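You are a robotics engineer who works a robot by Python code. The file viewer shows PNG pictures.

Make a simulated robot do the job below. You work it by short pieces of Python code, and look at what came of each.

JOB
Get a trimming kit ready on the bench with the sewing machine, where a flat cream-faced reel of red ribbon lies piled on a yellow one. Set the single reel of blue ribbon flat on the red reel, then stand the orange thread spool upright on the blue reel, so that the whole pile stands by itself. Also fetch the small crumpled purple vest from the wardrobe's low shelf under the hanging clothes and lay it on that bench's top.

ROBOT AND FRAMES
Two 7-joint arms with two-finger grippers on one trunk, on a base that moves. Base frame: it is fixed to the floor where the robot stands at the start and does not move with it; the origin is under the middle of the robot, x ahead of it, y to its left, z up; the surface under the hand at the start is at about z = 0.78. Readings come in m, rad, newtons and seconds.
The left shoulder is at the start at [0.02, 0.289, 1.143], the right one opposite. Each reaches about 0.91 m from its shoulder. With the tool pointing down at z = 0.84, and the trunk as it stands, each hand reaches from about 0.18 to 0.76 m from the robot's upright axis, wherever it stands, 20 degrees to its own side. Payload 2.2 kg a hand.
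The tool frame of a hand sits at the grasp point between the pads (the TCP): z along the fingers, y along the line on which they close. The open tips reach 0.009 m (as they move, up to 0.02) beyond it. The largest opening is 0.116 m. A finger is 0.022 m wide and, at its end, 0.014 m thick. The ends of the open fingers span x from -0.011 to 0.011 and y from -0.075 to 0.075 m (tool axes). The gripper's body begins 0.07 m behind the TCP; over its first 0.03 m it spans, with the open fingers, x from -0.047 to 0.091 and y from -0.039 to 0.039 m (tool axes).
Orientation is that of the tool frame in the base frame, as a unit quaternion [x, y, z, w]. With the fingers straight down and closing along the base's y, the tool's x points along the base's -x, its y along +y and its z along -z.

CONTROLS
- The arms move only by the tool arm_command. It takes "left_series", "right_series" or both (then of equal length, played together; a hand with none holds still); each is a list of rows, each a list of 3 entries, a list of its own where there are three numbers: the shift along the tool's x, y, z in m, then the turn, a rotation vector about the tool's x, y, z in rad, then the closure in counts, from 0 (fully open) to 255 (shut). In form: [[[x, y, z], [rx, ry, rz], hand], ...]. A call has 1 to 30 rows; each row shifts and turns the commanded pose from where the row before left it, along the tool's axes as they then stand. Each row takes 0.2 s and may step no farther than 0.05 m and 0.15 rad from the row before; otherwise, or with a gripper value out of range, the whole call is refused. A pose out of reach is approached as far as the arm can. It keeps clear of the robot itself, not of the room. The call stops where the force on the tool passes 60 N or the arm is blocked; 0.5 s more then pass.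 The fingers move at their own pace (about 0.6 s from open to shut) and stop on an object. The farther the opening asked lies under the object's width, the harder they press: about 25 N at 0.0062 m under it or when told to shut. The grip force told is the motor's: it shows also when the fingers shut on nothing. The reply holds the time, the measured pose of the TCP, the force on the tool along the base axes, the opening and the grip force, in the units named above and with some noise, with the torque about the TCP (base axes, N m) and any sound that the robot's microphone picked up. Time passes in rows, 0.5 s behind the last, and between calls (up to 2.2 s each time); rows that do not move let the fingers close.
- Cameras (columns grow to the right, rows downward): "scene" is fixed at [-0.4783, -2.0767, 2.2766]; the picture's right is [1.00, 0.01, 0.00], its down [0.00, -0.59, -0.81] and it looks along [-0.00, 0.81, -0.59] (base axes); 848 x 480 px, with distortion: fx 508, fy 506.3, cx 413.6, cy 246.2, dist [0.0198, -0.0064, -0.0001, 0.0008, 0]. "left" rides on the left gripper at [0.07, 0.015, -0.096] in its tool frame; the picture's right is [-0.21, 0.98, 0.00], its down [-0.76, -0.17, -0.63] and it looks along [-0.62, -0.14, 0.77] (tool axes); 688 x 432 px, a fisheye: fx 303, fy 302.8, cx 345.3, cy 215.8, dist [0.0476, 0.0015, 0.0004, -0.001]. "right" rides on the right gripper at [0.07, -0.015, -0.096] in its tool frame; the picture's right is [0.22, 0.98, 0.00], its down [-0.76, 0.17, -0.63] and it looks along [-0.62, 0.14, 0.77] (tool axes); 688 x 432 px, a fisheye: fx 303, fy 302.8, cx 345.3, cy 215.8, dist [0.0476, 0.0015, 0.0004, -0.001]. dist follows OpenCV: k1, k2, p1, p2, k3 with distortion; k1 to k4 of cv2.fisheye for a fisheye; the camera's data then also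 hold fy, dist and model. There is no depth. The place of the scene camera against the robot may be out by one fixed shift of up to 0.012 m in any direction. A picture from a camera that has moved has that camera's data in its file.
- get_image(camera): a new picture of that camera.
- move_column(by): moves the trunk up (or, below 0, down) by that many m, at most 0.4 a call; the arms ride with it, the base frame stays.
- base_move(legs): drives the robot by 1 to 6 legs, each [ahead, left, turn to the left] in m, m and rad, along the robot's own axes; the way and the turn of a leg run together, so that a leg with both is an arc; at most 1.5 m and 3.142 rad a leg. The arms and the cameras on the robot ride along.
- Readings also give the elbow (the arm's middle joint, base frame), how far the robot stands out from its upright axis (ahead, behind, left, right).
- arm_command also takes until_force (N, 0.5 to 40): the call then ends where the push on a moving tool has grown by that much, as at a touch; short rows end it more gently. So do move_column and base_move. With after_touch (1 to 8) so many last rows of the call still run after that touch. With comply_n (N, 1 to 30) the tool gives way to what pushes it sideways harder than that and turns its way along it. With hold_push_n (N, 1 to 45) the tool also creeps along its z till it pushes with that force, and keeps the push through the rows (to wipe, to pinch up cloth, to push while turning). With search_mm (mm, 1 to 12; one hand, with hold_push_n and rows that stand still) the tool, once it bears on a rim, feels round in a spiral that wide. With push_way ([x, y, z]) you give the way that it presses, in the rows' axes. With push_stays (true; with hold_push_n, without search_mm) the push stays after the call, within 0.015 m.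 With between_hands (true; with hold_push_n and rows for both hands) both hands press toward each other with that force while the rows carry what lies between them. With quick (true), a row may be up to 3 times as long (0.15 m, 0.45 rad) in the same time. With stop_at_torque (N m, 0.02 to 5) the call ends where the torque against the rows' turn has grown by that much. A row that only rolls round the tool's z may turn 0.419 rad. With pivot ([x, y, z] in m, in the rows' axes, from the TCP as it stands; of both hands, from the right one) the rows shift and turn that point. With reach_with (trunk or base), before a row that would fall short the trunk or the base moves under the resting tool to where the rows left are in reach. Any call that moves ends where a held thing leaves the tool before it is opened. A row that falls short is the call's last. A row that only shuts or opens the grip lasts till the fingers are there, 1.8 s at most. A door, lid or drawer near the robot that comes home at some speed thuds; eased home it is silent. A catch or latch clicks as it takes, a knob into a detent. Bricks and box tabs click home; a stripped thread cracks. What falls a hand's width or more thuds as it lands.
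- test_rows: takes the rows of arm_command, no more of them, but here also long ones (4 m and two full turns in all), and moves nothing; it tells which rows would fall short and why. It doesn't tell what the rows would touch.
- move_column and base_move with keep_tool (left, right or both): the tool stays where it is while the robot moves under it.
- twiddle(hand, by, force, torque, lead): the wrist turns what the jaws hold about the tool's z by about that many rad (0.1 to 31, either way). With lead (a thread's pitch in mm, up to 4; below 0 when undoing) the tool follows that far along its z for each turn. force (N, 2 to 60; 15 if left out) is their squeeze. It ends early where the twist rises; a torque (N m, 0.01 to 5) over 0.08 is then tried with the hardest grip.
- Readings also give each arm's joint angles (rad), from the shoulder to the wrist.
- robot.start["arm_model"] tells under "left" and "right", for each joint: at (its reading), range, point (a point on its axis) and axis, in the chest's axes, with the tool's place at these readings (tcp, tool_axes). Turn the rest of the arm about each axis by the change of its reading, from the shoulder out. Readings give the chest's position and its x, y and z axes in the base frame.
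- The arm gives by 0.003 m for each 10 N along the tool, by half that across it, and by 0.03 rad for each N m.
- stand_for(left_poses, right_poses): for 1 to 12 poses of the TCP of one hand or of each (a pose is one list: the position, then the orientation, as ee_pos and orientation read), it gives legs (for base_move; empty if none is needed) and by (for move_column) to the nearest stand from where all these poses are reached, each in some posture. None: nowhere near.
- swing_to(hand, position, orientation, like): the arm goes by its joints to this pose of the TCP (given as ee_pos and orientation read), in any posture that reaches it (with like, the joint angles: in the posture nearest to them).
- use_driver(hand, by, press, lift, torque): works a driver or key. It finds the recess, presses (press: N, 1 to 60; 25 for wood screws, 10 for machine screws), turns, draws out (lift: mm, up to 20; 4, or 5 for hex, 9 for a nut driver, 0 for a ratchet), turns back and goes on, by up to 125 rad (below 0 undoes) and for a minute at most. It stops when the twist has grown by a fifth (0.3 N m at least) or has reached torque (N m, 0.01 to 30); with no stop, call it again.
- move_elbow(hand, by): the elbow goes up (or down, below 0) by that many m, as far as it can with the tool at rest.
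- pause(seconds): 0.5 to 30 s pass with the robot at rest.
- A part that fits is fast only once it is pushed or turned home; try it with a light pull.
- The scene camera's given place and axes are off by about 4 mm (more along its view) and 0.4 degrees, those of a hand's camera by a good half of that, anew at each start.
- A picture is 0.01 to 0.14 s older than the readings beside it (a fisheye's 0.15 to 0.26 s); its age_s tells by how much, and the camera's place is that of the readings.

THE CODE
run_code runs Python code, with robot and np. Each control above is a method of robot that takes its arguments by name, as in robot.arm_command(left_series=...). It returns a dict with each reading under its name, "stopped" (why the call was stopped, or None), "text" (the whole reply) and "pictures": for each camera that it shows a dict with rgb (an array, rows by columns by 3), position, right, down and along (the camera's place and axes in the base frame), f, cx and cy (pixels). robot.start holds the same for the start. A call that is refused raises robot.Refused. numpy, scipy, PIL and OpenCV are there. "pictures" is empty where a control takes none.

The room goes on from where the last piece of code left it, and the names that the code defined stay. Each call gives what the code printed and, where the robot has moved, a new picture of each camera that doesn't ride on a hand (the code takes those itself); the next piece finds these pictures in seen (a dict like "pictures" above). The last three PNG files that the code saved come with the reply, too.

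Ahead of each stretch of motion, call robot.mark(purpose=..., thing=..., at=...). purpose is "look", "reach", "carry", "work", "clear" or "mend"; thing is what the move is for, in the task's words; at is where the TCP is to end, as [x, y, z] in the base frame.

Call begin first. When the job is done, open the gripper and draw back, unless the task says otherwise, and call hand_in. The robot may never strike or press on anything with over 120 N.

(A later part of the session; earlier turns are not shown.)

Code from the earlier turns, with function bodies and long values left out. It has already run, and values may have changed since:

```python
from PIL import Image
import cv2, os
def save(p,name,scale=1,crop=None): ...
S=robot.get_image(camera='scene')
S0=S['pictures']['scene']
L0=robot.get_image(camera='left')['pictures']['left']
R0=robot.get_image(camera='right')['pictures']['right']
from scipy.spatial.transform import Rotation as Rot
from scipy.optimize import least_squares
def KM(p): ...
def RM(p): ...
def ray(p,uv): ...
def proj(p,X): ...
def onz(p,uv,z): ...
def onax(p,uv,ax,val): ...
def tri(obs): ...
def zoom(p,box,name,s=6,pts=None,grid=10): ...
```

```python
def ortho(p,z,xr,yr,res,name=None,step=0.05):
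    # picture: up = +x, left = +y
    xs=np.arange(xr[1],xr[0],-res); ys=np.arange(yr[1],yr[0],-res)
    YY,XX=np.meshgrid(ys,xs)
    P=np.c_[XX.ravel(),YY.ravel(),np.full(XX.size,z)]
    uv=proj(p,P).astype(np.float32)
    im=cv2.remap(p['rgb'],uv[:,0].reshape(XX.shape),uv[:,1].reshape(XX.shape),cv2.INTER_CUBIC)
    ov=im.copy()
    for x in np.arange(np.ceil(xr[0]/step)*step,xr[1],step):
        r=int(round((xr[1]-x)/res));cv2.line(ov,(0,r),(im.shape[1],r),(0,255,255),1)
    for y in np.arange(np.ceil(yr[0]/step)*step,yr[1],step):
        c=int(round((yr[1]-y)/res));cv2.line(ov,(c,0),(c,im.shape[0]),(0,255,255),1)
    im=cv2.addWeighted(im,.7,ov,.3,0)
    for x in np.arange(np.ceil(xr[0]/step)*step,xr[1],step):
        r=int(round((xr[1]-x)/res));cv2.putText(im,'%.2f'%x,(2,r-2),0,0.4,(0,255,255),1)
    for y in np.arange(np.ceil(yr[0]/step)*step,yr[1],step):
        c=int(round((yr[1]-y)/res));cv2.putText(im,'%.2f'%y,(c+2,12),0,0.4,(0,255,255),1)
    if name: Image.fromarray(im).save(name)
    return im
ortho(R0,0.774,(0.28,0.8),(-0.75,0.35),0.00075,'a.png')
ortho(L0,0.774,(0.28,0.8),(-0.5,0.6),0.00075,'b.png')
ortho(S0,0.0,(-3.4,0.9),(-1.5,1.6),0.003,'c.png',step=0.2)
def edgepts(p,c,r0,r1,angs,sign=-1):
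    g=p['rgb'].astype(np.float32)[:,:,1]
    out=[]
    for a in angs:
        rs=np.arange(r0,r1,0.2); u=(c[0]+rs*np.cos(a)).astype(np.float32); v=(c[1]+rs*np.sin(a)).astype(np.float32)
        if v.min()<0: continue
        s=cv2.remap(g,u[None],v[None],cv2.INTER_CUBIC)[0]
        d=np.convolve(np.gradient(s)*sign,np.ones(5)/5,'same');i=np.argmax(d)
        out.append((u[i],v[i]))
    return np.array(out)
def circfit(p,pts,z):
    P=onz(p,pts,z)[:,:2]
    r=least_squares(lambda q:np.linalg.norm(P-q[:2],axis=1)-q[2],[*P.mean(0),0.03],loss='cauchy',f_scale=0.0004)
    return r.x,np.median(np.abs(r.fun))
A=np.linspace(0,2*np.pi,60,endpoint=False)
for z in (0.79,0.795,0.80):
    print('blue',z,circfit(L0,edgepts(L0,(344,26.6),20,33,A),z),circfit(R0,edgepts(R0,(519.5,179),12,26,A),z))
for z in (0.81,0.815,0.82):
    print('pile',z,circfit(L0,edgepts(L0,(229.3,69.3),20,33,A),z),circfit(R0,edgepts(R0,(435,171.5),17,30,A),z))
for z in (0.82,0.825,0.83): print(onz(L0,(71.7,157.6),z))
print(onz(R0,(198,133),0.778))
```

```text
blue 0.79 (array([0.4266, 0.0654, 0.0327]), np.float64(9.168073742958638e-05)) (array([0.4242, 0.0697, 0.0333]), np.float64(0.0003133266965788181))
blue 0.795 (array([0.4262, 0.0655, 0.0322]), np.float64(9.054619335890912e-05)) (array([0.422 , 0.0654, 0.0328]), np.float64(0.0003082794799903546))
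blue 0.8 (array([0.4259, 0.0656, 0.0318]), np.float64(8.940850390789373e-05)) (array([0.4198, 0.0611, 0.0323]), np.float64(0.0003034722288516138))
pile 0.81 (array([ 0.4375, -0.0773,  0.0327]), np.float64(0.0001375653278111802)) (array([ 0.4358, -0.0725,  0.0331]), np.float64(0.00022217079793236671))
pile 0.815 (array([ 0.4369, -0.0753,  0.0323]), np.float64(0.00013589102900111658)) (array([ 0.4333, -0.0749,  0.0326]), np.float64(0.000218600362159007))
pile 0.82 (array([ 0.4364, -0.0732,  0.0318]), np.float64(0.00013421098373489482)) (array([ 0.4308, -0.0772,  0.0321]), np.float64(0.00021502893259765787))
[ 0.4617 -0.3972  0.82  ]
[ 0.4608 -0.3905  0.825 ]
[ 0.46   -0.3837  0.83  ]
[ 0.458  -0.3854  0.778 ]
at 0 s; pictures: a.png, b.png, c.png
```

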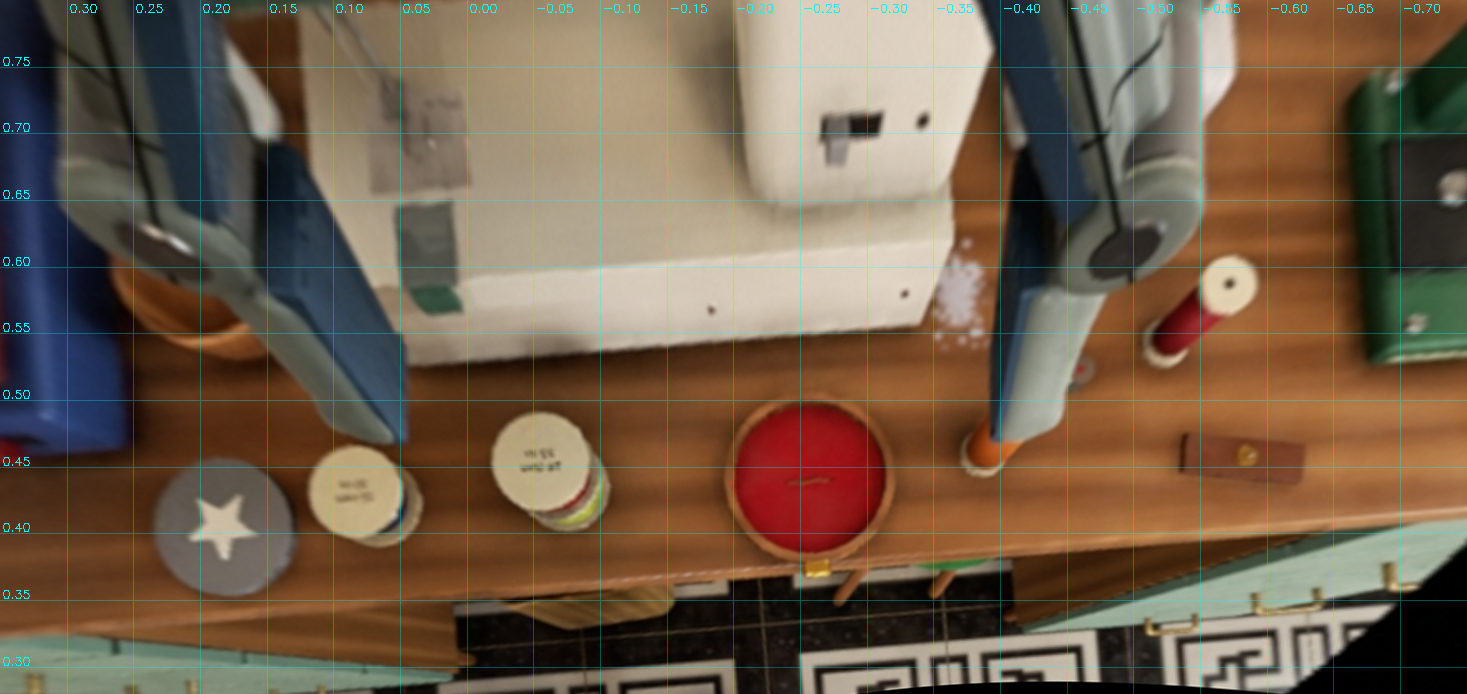

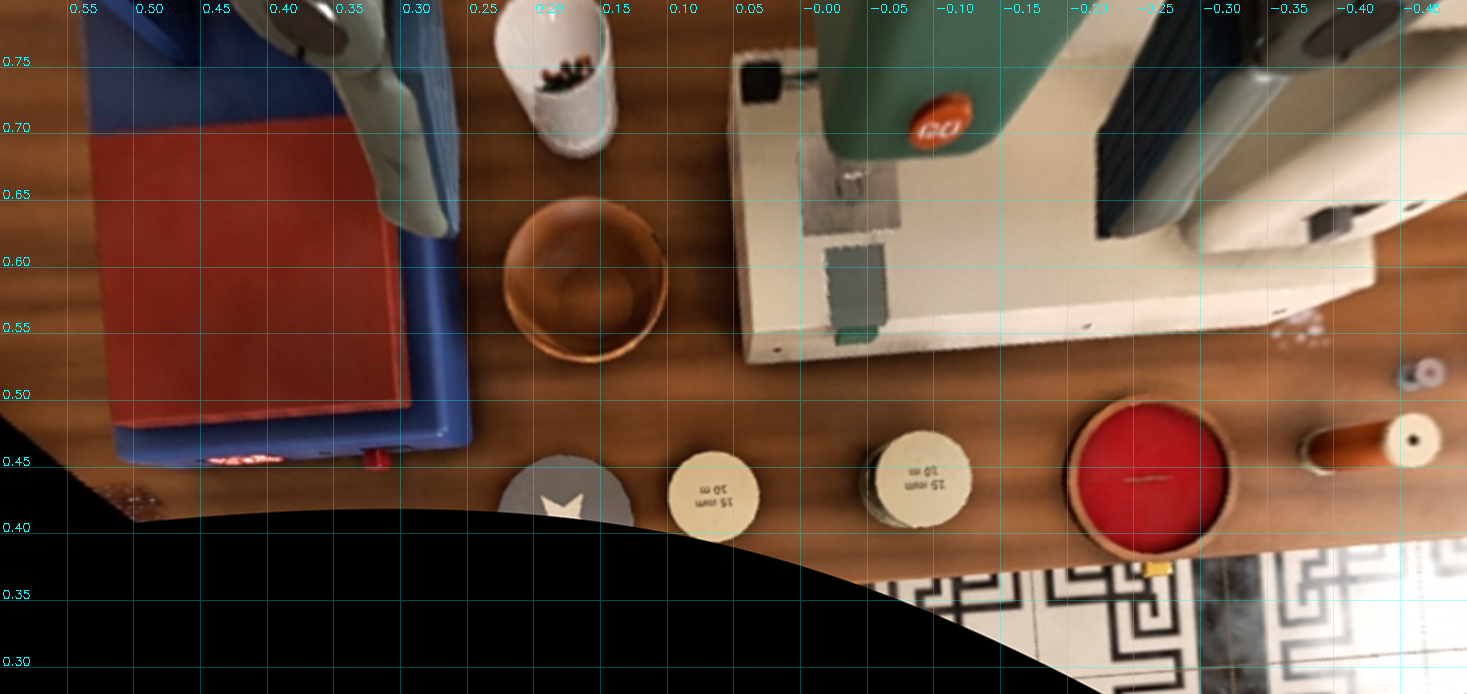

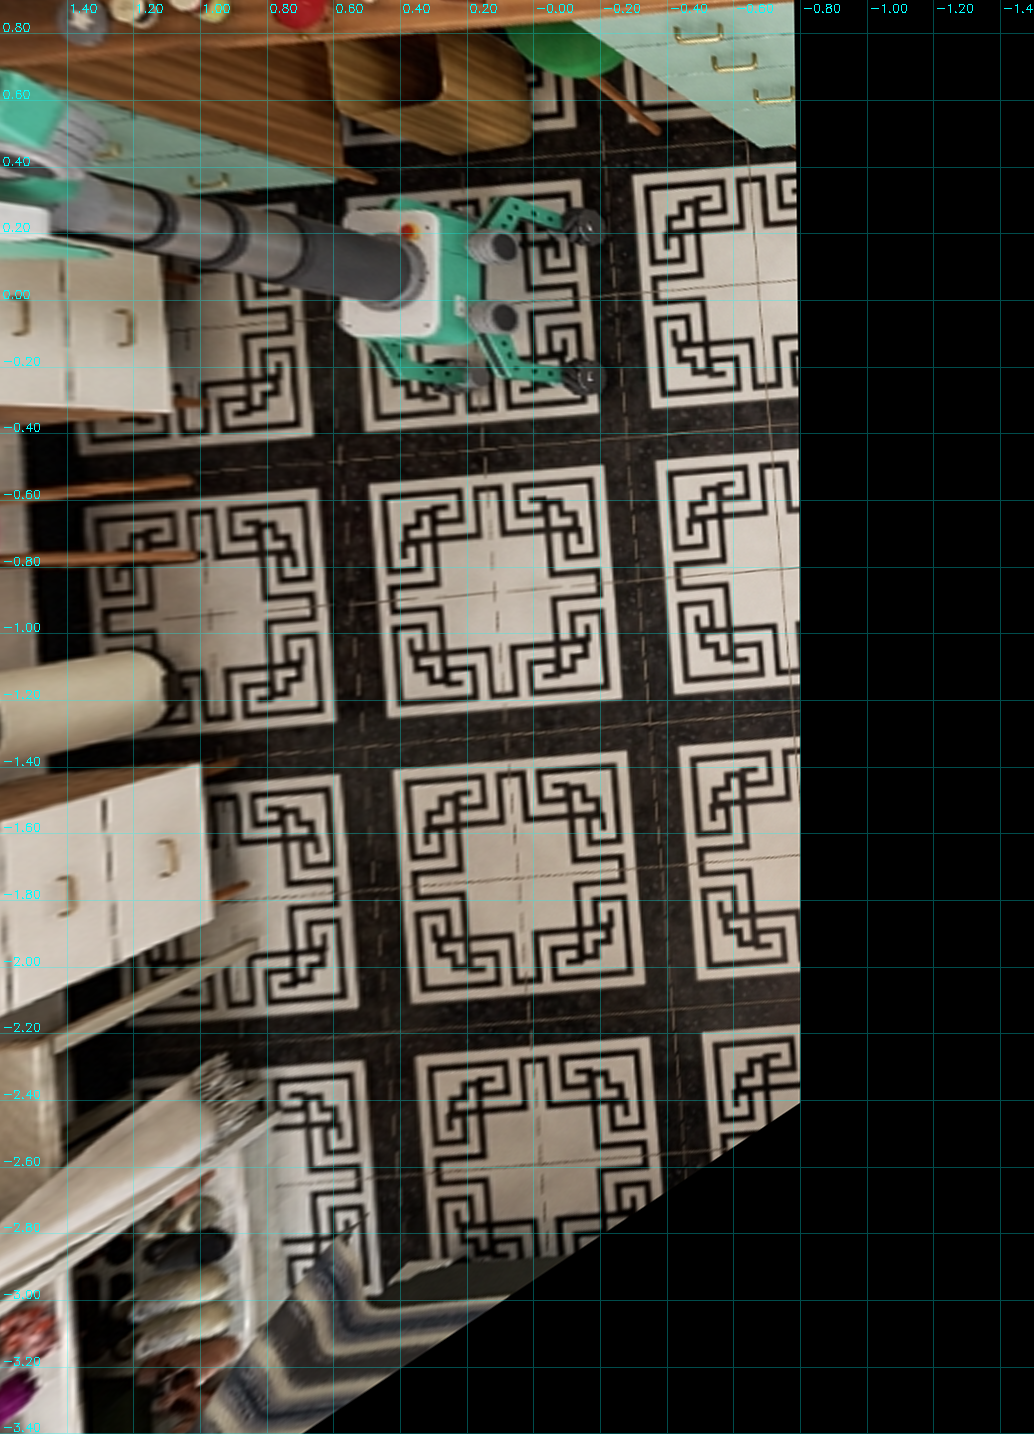

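```python
from scipy.spatial.transform import Slerp
from scipy.interpolate import PchipInterpolator
ST=dict(robot.start); GR={'left':0,'right':0}
def upd(r,show=True):
    global ST
    ST={**ST,**r}
    if show:
        print('stopped:',r['stopped'],'t',r.get('t'))
        for h in('left','right'):
            print(h,ST[h+'_ee_pos'],ST[h+'_orientation'],'F',ST[h+'_force'],'open',ST[h+'_opening'],'grip',ST[h+'_grasp_force'])
        print('base',ST['robot x, y, heading'],'chest',ST['chest position'],'out',ST['stands out'])
    return r
def pose(h): return np.array(ST[h+'_ee_pos'],float),Rot.from_quat(ST[h+'_orientation'])
DOWN=Rot.from_quat([0,1,0,0])
def yawR(a): return Rot.from_euler('z',a)*DOWN
def path(h,wps,n=None,v=0.035,w=0.11,ease=True,start=None):
    # wps: list of (pos,Rot or None); smooth spline through them
    p0,R0_=start if start else pose(h)
    P=[p0];Rs=[R0_]
    for p,R in wps:
        P.append(np.array(p,float));Rs.append(R if R is not None else Rs[-1])
    P=np.array(P)
    seg=[max(np.linalg.norm(P[i+1]-P[i])/v,(Rs[i].inv()*Rs[i+1]).magnitude()/w,1e-3) for i in range(len(P)-1)]
    s=np.r_[0,np.cumsum(seg)]
    if n is None: n=max(2,int(np.ceil(s[-1]*(1.25 if ease else 1))))
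    u=np.linspace(0,1,n+1)
    if ease: u=0.5*u+0.5*(3*u**2-2*u**3)
    t=np.clip(u*s[-1],0,s[-1])
    return PchipInterpolator(s,P)(t),Slerp(s,Rot.concatenate(Rs))(t)
def rows(h,PR,g=None,gfrom=0):
    P,Rs=PR;out=[]
    for i in range(len(P)-1):
        gg=GR[h] if (g is None or i<gfrom) else g
        out.append([Rs[i].inv().apply(P[i+1]-P[i]).tolist(),(Rs[i].inv()*Rs[i+1]).as_rotvec().tolist(),int(gg)])
    return out
def run(left=None,right=None,show=True,**kw):
    a={}
    if left: a['left_series']=left
    if right: a['right_series']=right
    r=robot.arm_command(**a,**kw)
    if left: GR['left']=left[-1][2]
    if right: GR['right']=right[-1][2]
    return upd(r,show)
def go(h,wps,g=None,n=None,v=0.035,gfrom=0,ease=True,**kw):
    return run(**{h:rows(h,path(h,wps,n=n,v=v,ease=ease),g,gfrom)},**kw)
def grip(h,g,n=1): return run(**{h:[[[0,0,0],[0,0,0],int(g)]]*n})
def pic(c): return robot.get_image(camera=c)['pictures'][c]
lr=rows('left',path('left',[((0.426,0.0655,0.86),DOWN)],n=8),55)
rr=rows('right',path('right',[((0.459,-0.385,0.895),DOWN)],n=8),100)
print(robot.test_rows(left_series=lr,right_series=rr)['text'])
robot.mark(purpose='reach',thing='single reel of blue ribbon',at=[0.426,0.0655,0.795])
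run(left=lr,right=rr)
L1=pic('left');R1=pic('right');save(L1,'l.png',2);save(R1,'r.png',2)
```

```text
every row is in reach
stopped: None t 2.9
left [0.4251, 0.0657, 0.8626] [-0.001, 1.0, 0.0, -0.001] F [1.1, 0.0, -1.0] open 0.0897 grip 0.1
right [0.457, -0.3835, 0.898] [-0.001, 1.0, -0.001, 0.002] F [-0.1, -0.2, 0.2] open 0.0686 grip 0.1
base [0.0006, -0.0027, -0.003] chest [0.0052, -0.0023, 1.1417] out [0.516, 0.274, 0.357, 0.532]
at 3 s; pictures: scene, l.png, r.png
```

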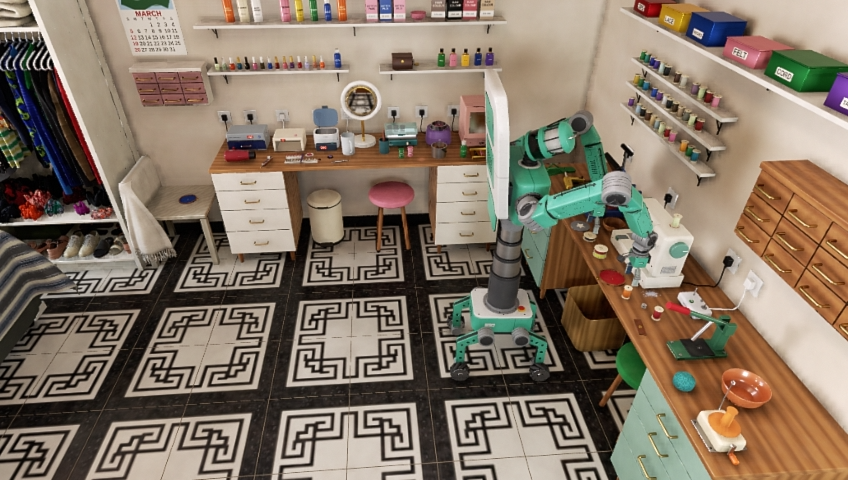

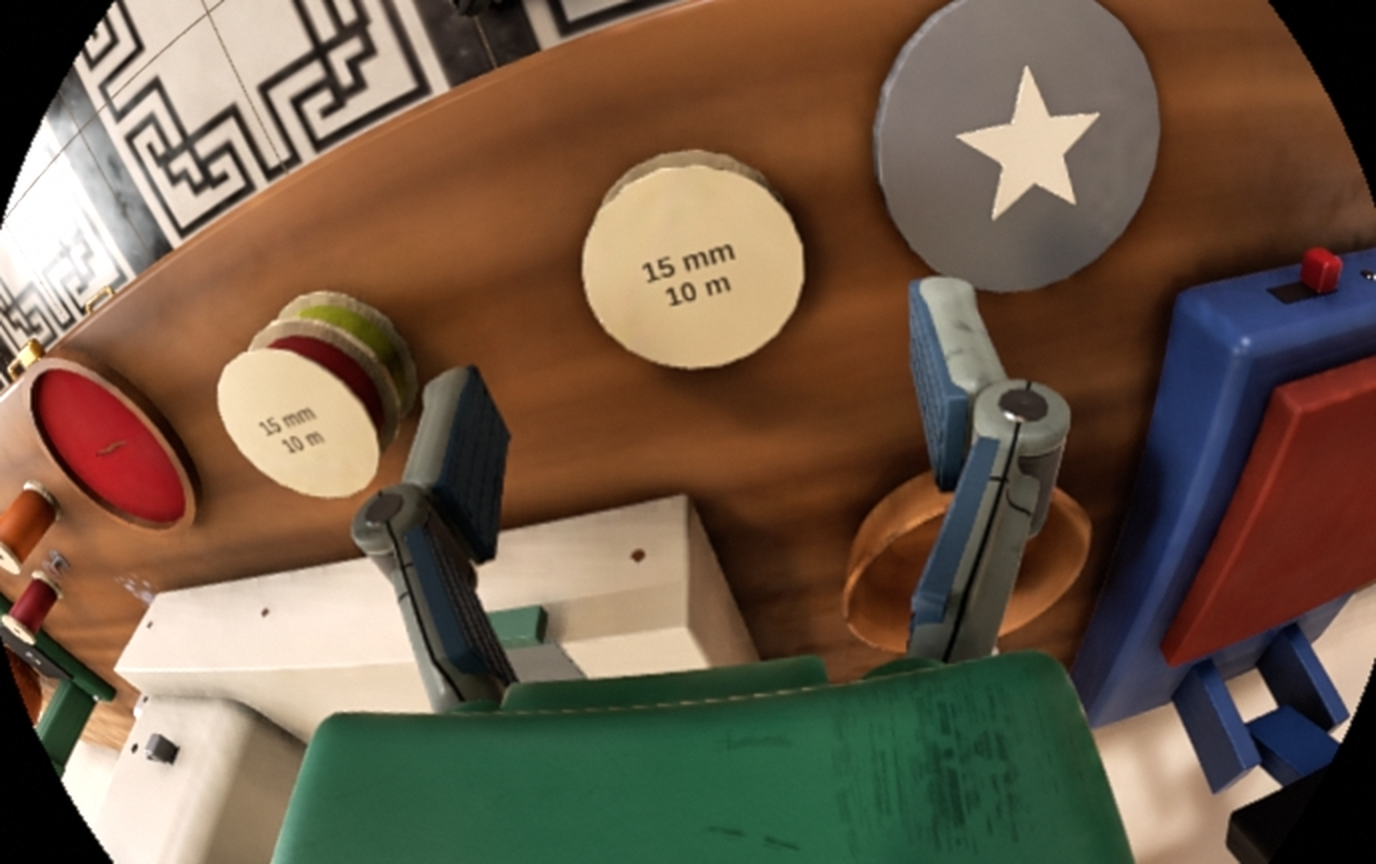

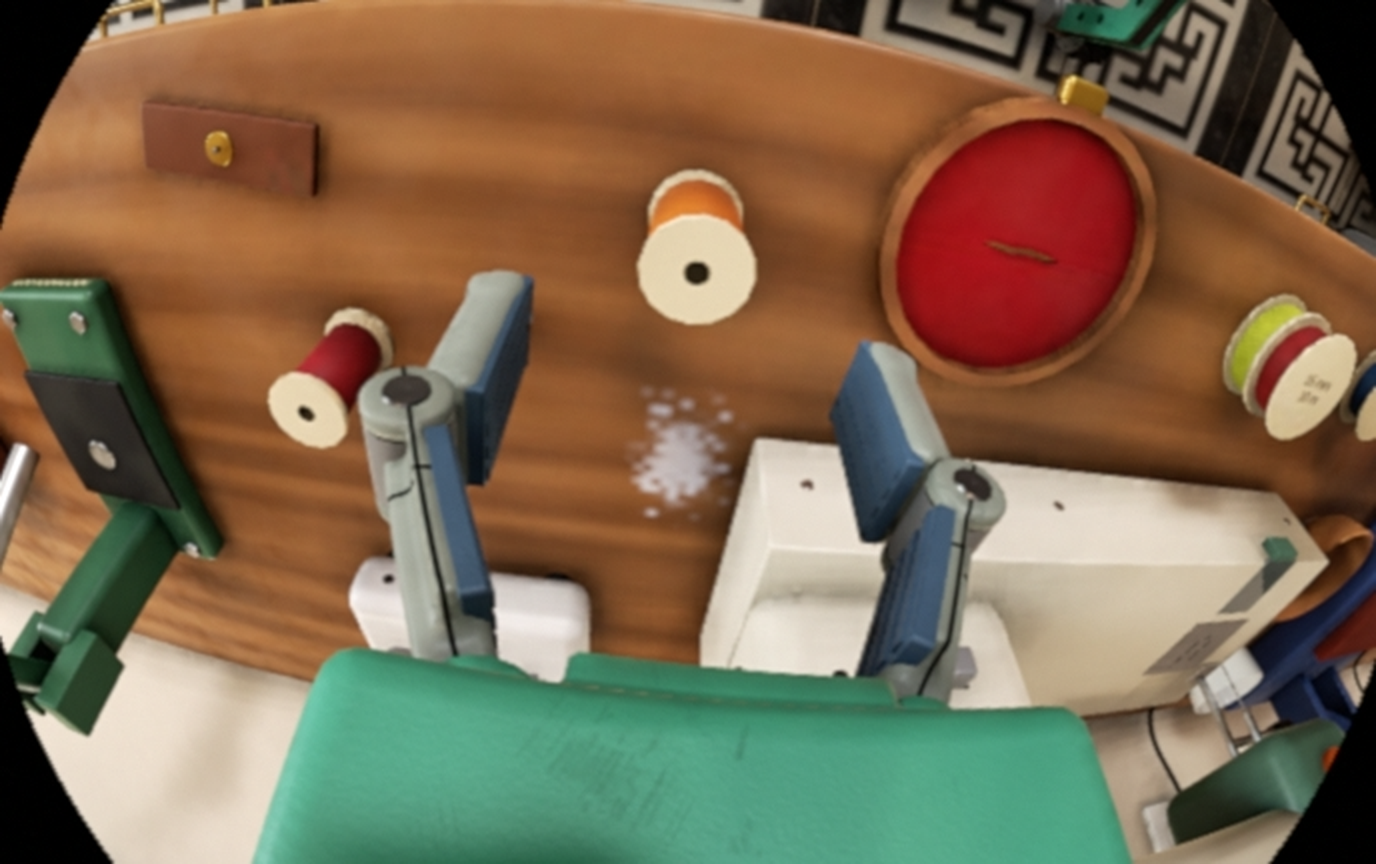

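```python
L1=pic('left');R1=pic('right');print(L1['position'],R1['position'])
for z in (0.79,0.795,0.80):
    print('blue',z,circfit(L1,edgepts(L1,(346.5,133.5),45,60,A),z)[0],circfit(L0,edgepts(L0,(344,26.6),20,33,A),z)[0])
for z in (0.81,0.815,0.82):
    print('pile',z,circfit(L1,edgepts(L1,(149,211),25,48,A),z)[0],circfit(L0,edgepts(L0,(229.3,69.3),20,33,A),z)[0],circfit(R1,edgepts(R1,(655,193),10,32,A),z)[0])
for z in (0.825,0.83,0.835):
    print('spool',z,circfit(R1,edgepts(R1,(348,134),20,34,A),z)[0],onz(L0,(71.7,157.6),z))
e=edgepts(R1,(347,106),19,28,np.linspace(-2.8,-0.3,20))
for z in (0.775,0.778): print('spool foot',circfit(R1,e,z))
print('coaster',onz(L1,(436,73),0.776))
print('star',tri([(L1,(496.5,109.5)),(L0,(424.5,16))]),tri([(L1,(537.5,103)),(L0,(449,12))]))
# finger tips in tool frame
def tcp_from(p,h):
    Rc=np.array([[-0.2141,0.9768,0],[-0.756,-0.166,-0.633],[-0.618,-0.136,0.774]])
    return np.array(p['position'])+np.array([0.07,-0.015 if h=='left' else 0.015,-0.096])
T=tcp_from(L1,'left');print('tcp',T,tcp_from(R1,'right'))
print('tip near corners',onax(L1,(236.5,183),0,T[0]-0.011)-T,onax(L1,(456,141),0,T[0]-0.011)-T,'far',onax(L1,(255,217),0,T[0]+0.011)-T)
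T=tcp_from(R1,'right')
print('R tip near corners',onax(R1,(266,138.5),0,T[0]-0.011)-T,onax(R1,(431.5,171),0,T[0]-0.011)-T,'far',onax(R1,(414.5,205),0,T[0]+0.011)-T)
zoom(L1,(90,60,540,300),'a.png',3,grid=20)
```

```text
[0.3549 0.0799 0.958 ] [ 0.3849 -0.3989  0.9932]
blue 0.79 [0.4289 0.0641 0.0335] [0.4266 0.0654 0.0327]
blue 0.795 [0.4267 0.0646 0.0325] [0.4262 0.0655 0.0322]
blue 0.8 [0.4245 0.0651 0.0315] [0.4259 0.0656 0.0318]
pile 0.81 [ 0.4405 -0.0841  0.0341] [ 0.4375 -0.0773  0.0327] [ 0.4326 -0.0576  0.0348]
pile 0.815 [ 0.4376 -0.0785  0.033 ] [ 0.4369 -0.0753  0.0323] [ 0.4313 -0.0669  0.0339]
pile 0.82 [ 0.4347 -0.073   0.0318] [ 0.4364 -0.0732  0.0318] [ 0.43   -0.0762  0.0329]
spool 0.825 [ 0.4581 -0.3816  0.018 ] [ 0.4608 -0.3905  0.825 ]
spool 0.83 [ 0.456  -0.3821  0.0175] [ 0.46   -0.3837  0.83  ]
spool 0.835 [ 0.4538 -0.3827  0.0169] [ 0.4591 -0.377   0.835 ]
spool foot (array([-288.8405,  -27.6771,  290.5665]), np.float64(0.0020160201791270538))
spool foot (array([-189.5214,   -4.1452,  189.9989]), np.float64(0.0022164281694614374))
coaster [0.4036 0.1249 0.776 ]
star (array([0.4305, 0.1619, 0.7817]), [array([0., 0.]), array([ 0., -0.])]) (array([0.4291, 0.1926, 0.7818]), [array([ 0.1, -0.1]), array([-0.1,  0.1])])
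tcp [0.4249 0.0649 0.862 ] [ 0.4549 -0.3839  0.8972]
tip near corners [-0.011  -0.0482 -0.015 ] [-0.011   0.0486 -0.0146] far [ 0.011  -0.0487 -0.0172]
R tip near corners [-0.011  -0.0368 -0.0205] [-0.011   0.0379 -0.0207] far [ 0.011   0.038  -0.0233]
at 3 s; pictures: a.png
```

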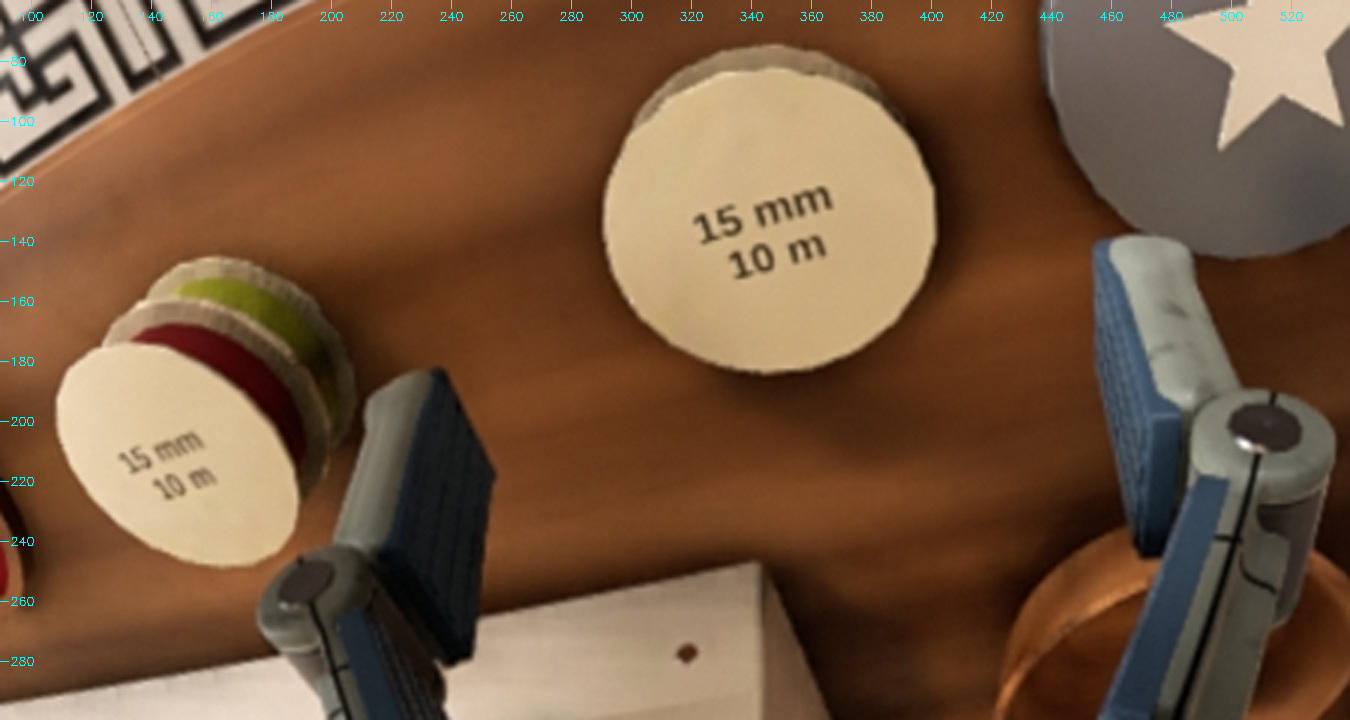

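```python
CMD={'left':(np.array([0.426,0.0655,0.86]),DOWN),'right':(np.array([0.459,-0.385,0.895]),DOWN)}
robot.mark(purpose='reach',thing='single reel of blue ribbon',at=[0.426,0.065,0.800])
go('left',[((0.4262,0.0652,0.801),DOWN)],g=70,n=5)
L2=pic('left');print(tcp_from(L2,'left'))
for z in (0.795,0.7965,0.798):
    c=proj(L2,(0.426,0.065,z));print(z,circfit(L2,edgepts(L2,c,55,90,A),z))
save(L2,'l.png',2)
```

```text
stopped: None t 4.3
left [0.4253, 0.0666, 0.7988] [0.0, 1.0, 0.001, 0.001] F [1.4, -0.2, -0.5] open 0.0823 grip 0.1
right [0.4572, -0.3837, 0.8977] [-0.001, 1.0, -0.001, 0.001] F [-0.3, -0.2, -0.3] open 0.0686 grip 0.0
base [0.0006, -0.0027, -0.003] chest [0.0055, -0.0025, 1.1414] out [0.516, 0.274, 0.359, 0.532]
[0.4255 0.0657 0.7991]
0.795 (array([0.4238, 0.0661, 0.032 ]), np.float64(0.003745938600047542))
0.7965 (array([0.4272, 0.0634, 0.0365]), np.float64(0.003866732628768639))
0.798 (array([0.4305, 0.0649, 0.0361]), np.float64(0.004791902960743305))
at 4 s; pictures: scene, l.png
```

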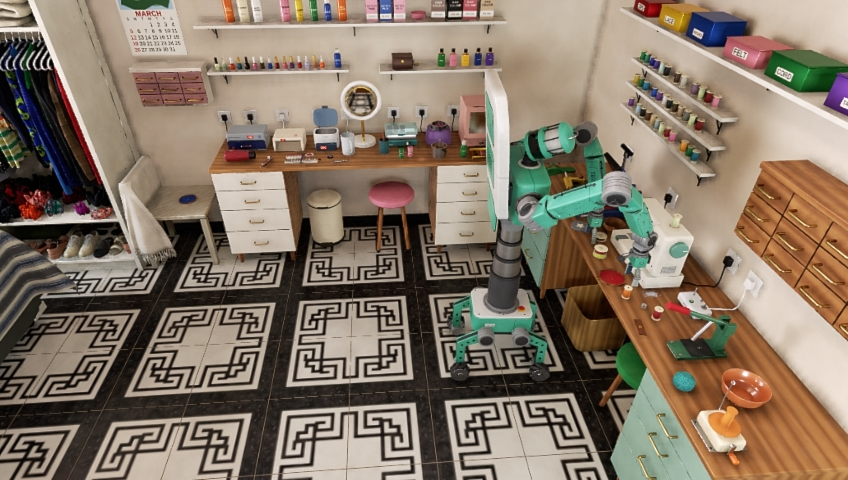

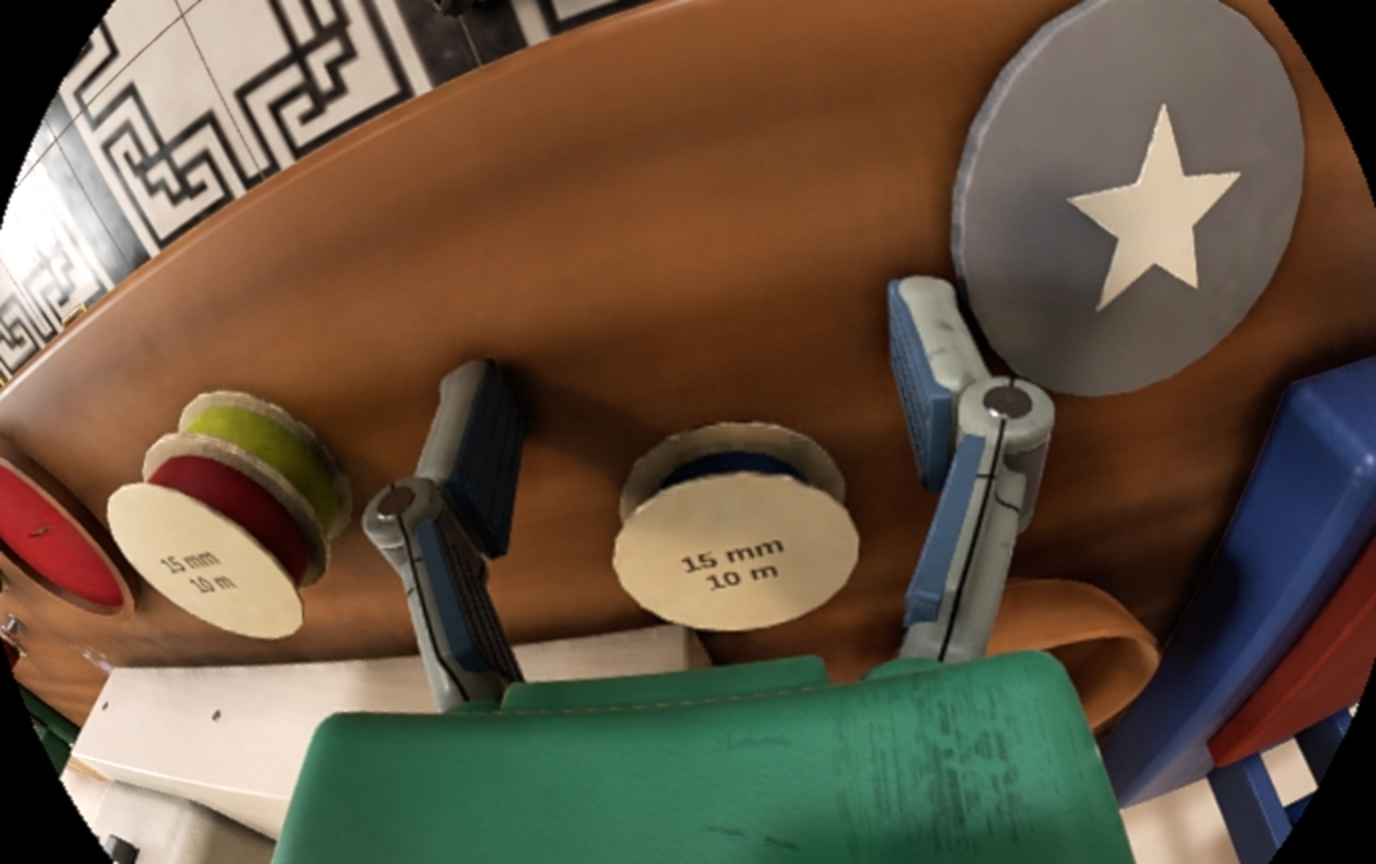

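```python
L3=pic('left');print(tcp_from(L3,'left'))
for P_ in (L2,L3):
  for z in (0.795,0.7965,0.798):
    print(z,circfit(P_,edgepts(P_,(368,276),32,68,A),z))
for z in (0.817,0.8185,0.82):
    print('pile',z,circfit(L3,edgepts(L3,(102,280),20,60,A),z)[0],circfit(L1,edgepts(L1,(149,211),25,48,A),z)[0])
print('star',onz(L3,(549,155),0.7817),onz(L1,(496.5,109.5),0.7817),tri([(L3,(549,155)),(L1,(496.5,109.5))]))
print('machine foot',onz(L3,(343,312),0.777),onz(L3,(270,322),0.777),onz(L3,(180,329),0.777), onz(L1,(343,247.5),0.777))
print('machine top corner',tri([(L1,(343.5,314)),(L0,(343,123))]))
print('head front',tri([(L0,(283,223.5)),(R0,(456,330)),(S0,(630,216))]))
R3=pic('right')
save(L3,'l.png',2);save(R3,'r.png',2);zoom(seen['scene'],(540,130,720,300),'a.png',6)
```

```text
[0.4255 0.0657 0.7991]
0.795 (array([0.4826, 0.0654, 0.0331]), np.float64(0.0002803444327049674))
0.7965 (array([0.4807, 0.0656, 0.0326]), np.float64(0.0002769876403011899))
0.798 (array([0.4788, 0.0658, 0.0321]), np.float64(0.0002736179245886837))
0.795 (array([0.4826, 0.0654, 0.0331]), np.float64(0.00028808543100960343))
0.7965 (array([0.4807, 0.0656, 0.0326]), np.float64(0.00028418168535273083))
0.798 (array([0.4788, 0.0658, 0.0321]), np.float64(0.0002800984139461789))
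pile 0.817 [ 0.4368 -0.0738  0.0334] [ 0.4365 -0.0763  0.0325]
pile 0.8185 [ 0.4354 -0.0718  0.032 ] [ 0.4356 -0.0746  0.0322]
pile 0.82 [ 0.4338 -0.0688  0.0313] [ 0.4347 -0.073   0.0318]
star [0.431  0.1637 0.7817] [0.4306 0.1619 0.7817] (array([0.4282, 0.16  , 0.7864]), [array([-0.5,  0.7]), array([ 0.4, -0.5])])
machine foot [0.5365 0.0398 0.777 ] [ 0.5406 -0.0183  0.777 ] [ 0.5457 -0.1107  0.777 ] [0.5321 0.0389 0.777 ]
machine top corner (array([0.5242, 0.0421, 0.8481]), [array([ 1.2, -0. ]), array([-0.7, -0. ])])
head front (array([ 0.5509, -0.0209,  0.964 ]), [array([-4.7, -6.8]), array([7. , 1.2]), array([2.3, 0.5])])
at 4 s; pictures: l.png, r.png, a.png
```

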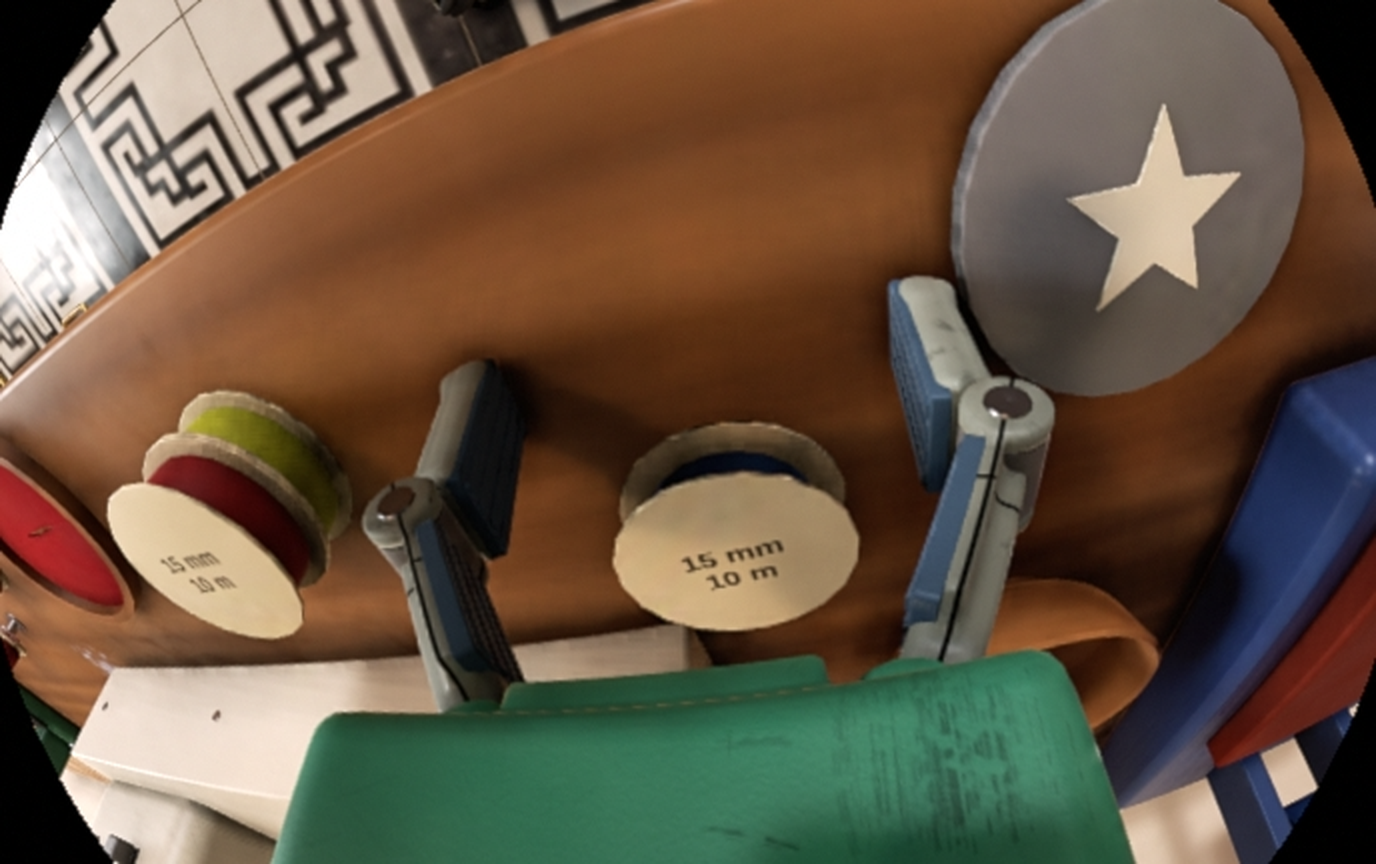

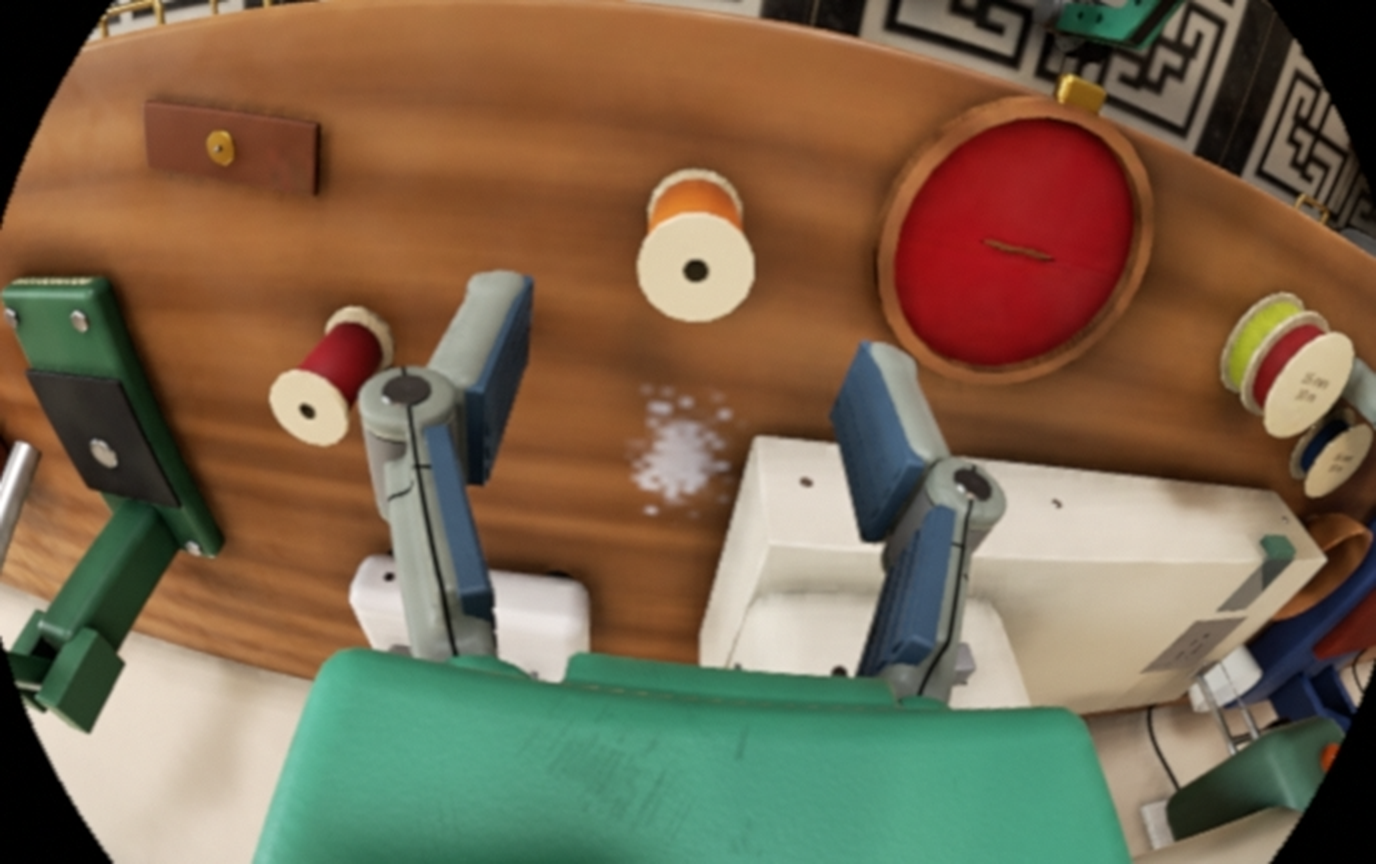

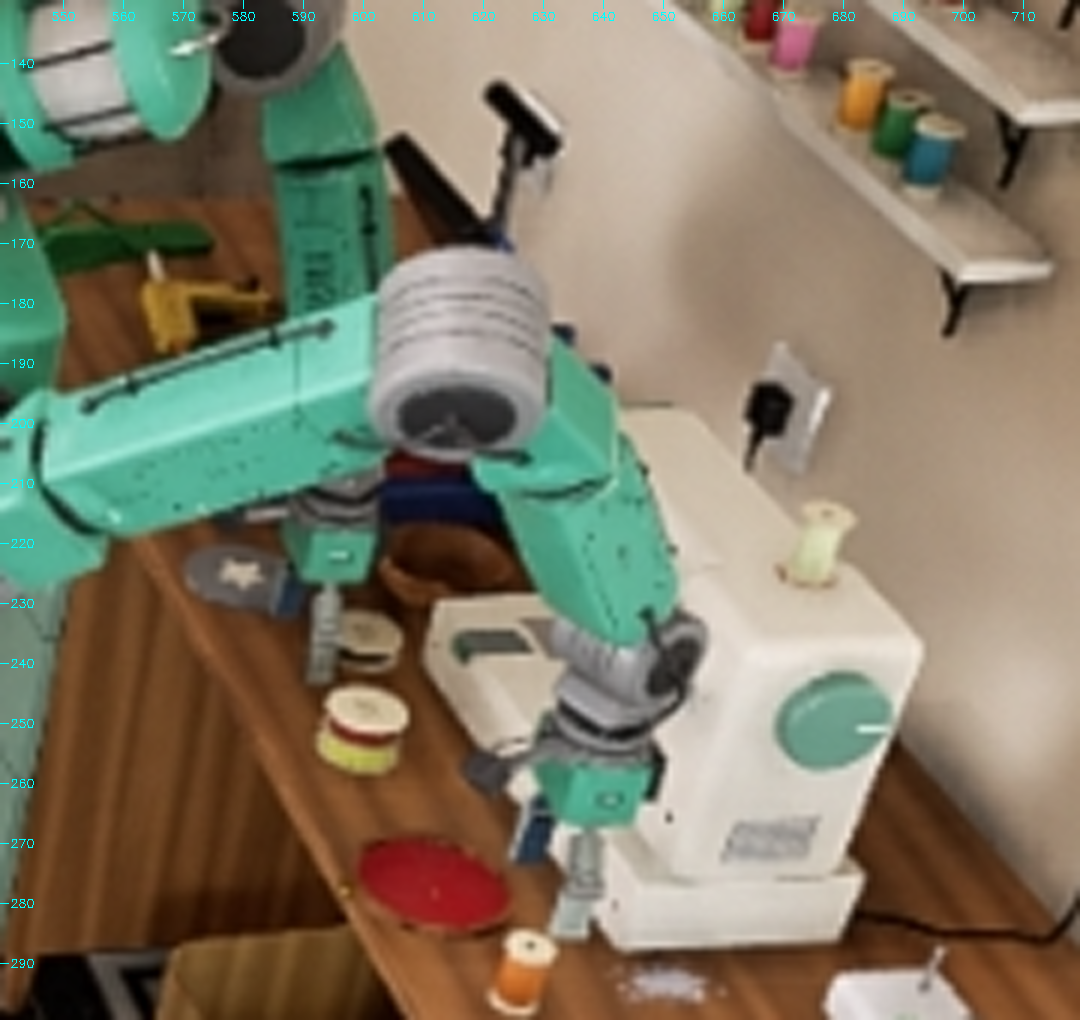

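```python
print('head button',tri([(L0,(283,223.5)),(R0,(458,331))]))
robot.mark(purpose='reach',thing='single reel of blue ribbon',at=[0.4795,0.0657,0.800])
p,_=pose('left')
go('left',[(p+[0.054,0,0.001],None)],n=5)
L4=pic('left');print(tcp_from(L4,'left'))
for z in (0.7965,0.798):
    c=proj(L4,(0.4795,0.0657,z));print(z,circfit(L4,edgepts(L4,c,50,90,A),z))
save(L4,'l.png',2)
```

```text
head button (array([ 0.562 , -0.0211,  0.9586]), [array([ 0.3, -1.4]), array([-0.5,  0.9])])
stopped: None t 5.6
left [0.4814, 0.0662, 0.8] [0.0, 1.0, 0.001, 0.001] F [-0.2, 0.2, -0.6] open 0.0823 grip 0.1
right [0.4571, -0.3838, 0.8977] [-0.001, 1.0, -0.001, 0.001] F [0.5, -0.1, -0.1] open 0.0686 grip 0.1
base [0.0006, -0.0027, -0.003] chest [0.0056, -0.0025, 1.1414] out [0.54, 0.274, 0.357, 0.532]
[0.482 0.065 0.802]
0.7965 (array([0.4833, 0.0649, 0.0325]), np.float64(0.00014884252497007755))
0.798 (array([0.4822, 0.0651, 0.0321]), np.float64(0.0001581005131764089))
at 6 s; pictures: scene, l.png
```

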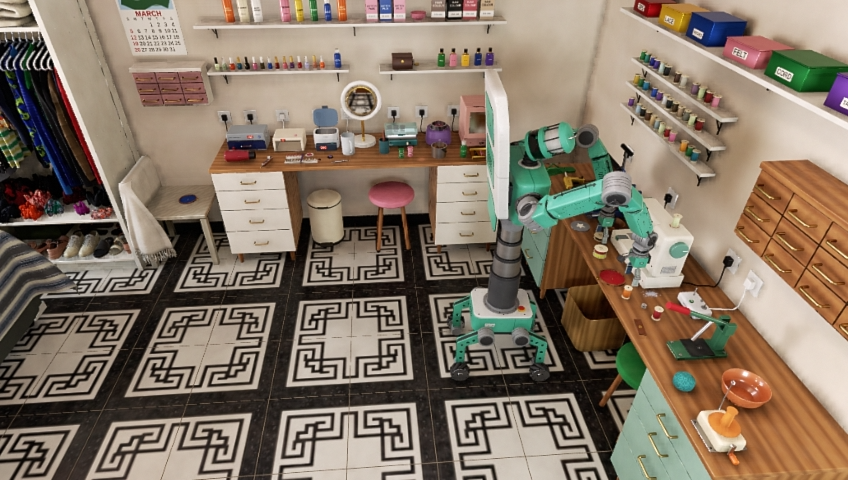

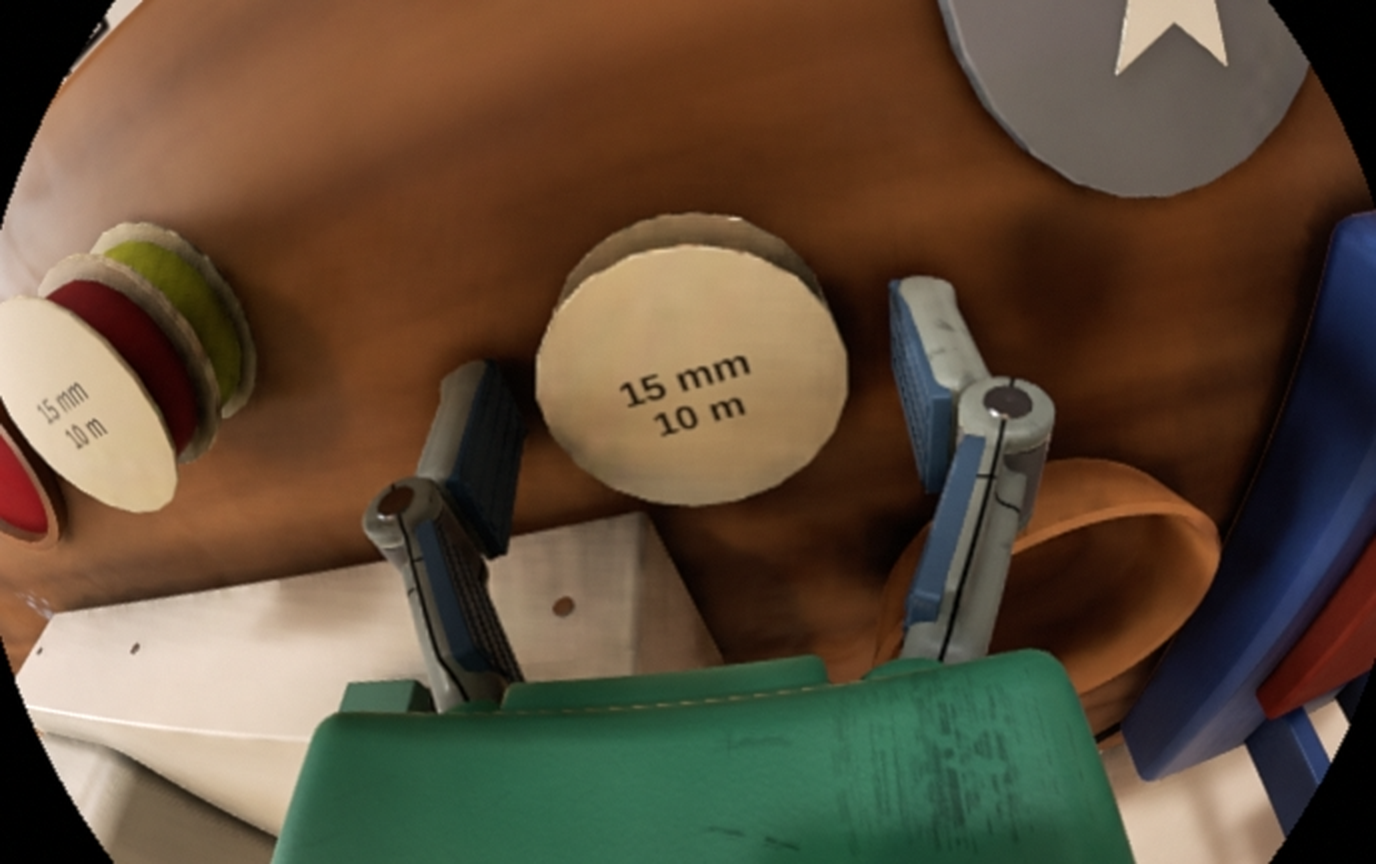

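```python
grip('left',132)
L5=pic('left');print(tcp_from(L5,'left'))
for z in (0.7965,0.798):
    c=proj(L5,(0.481,0.0657,z));print(z,circfit(L5,edgepts(L5,c,50,90,A),z))
R5=pic('right')
save(L5,'l.png',2);save(R5,'r.png',1)
```

```text
stopped: None t 6.4
left [0.4811, 0.0663, 0.7995] [0.004, 1.0, 0.002, 0.001] F [-0.6, 0.0, 0.6] open 0.0603 grip 14.2
right [0.4571, -0.3838, 0.8978] [-0.001, 1.0, -0.001, 0.001] F [0.0, -0.2, -0.1] open 0.0686 grip 0.1
base [0.0006, -0.0027, -0.003] chest [0.0055, -0.0025, 1.1414] out [0.54, 0.274, 0.357, 0.533]
[0.4822 0.0655 0.8007]
0.7965 (array([0.4804, 0.0653, 0.0323]), np.float64(0.00015093430512744949))
0.798 (array([0.4794, 0.0655, 0.0318]), np.float64(0.00016390525263810726))
at 6 s; pictures: scene, l.png, r.png
```

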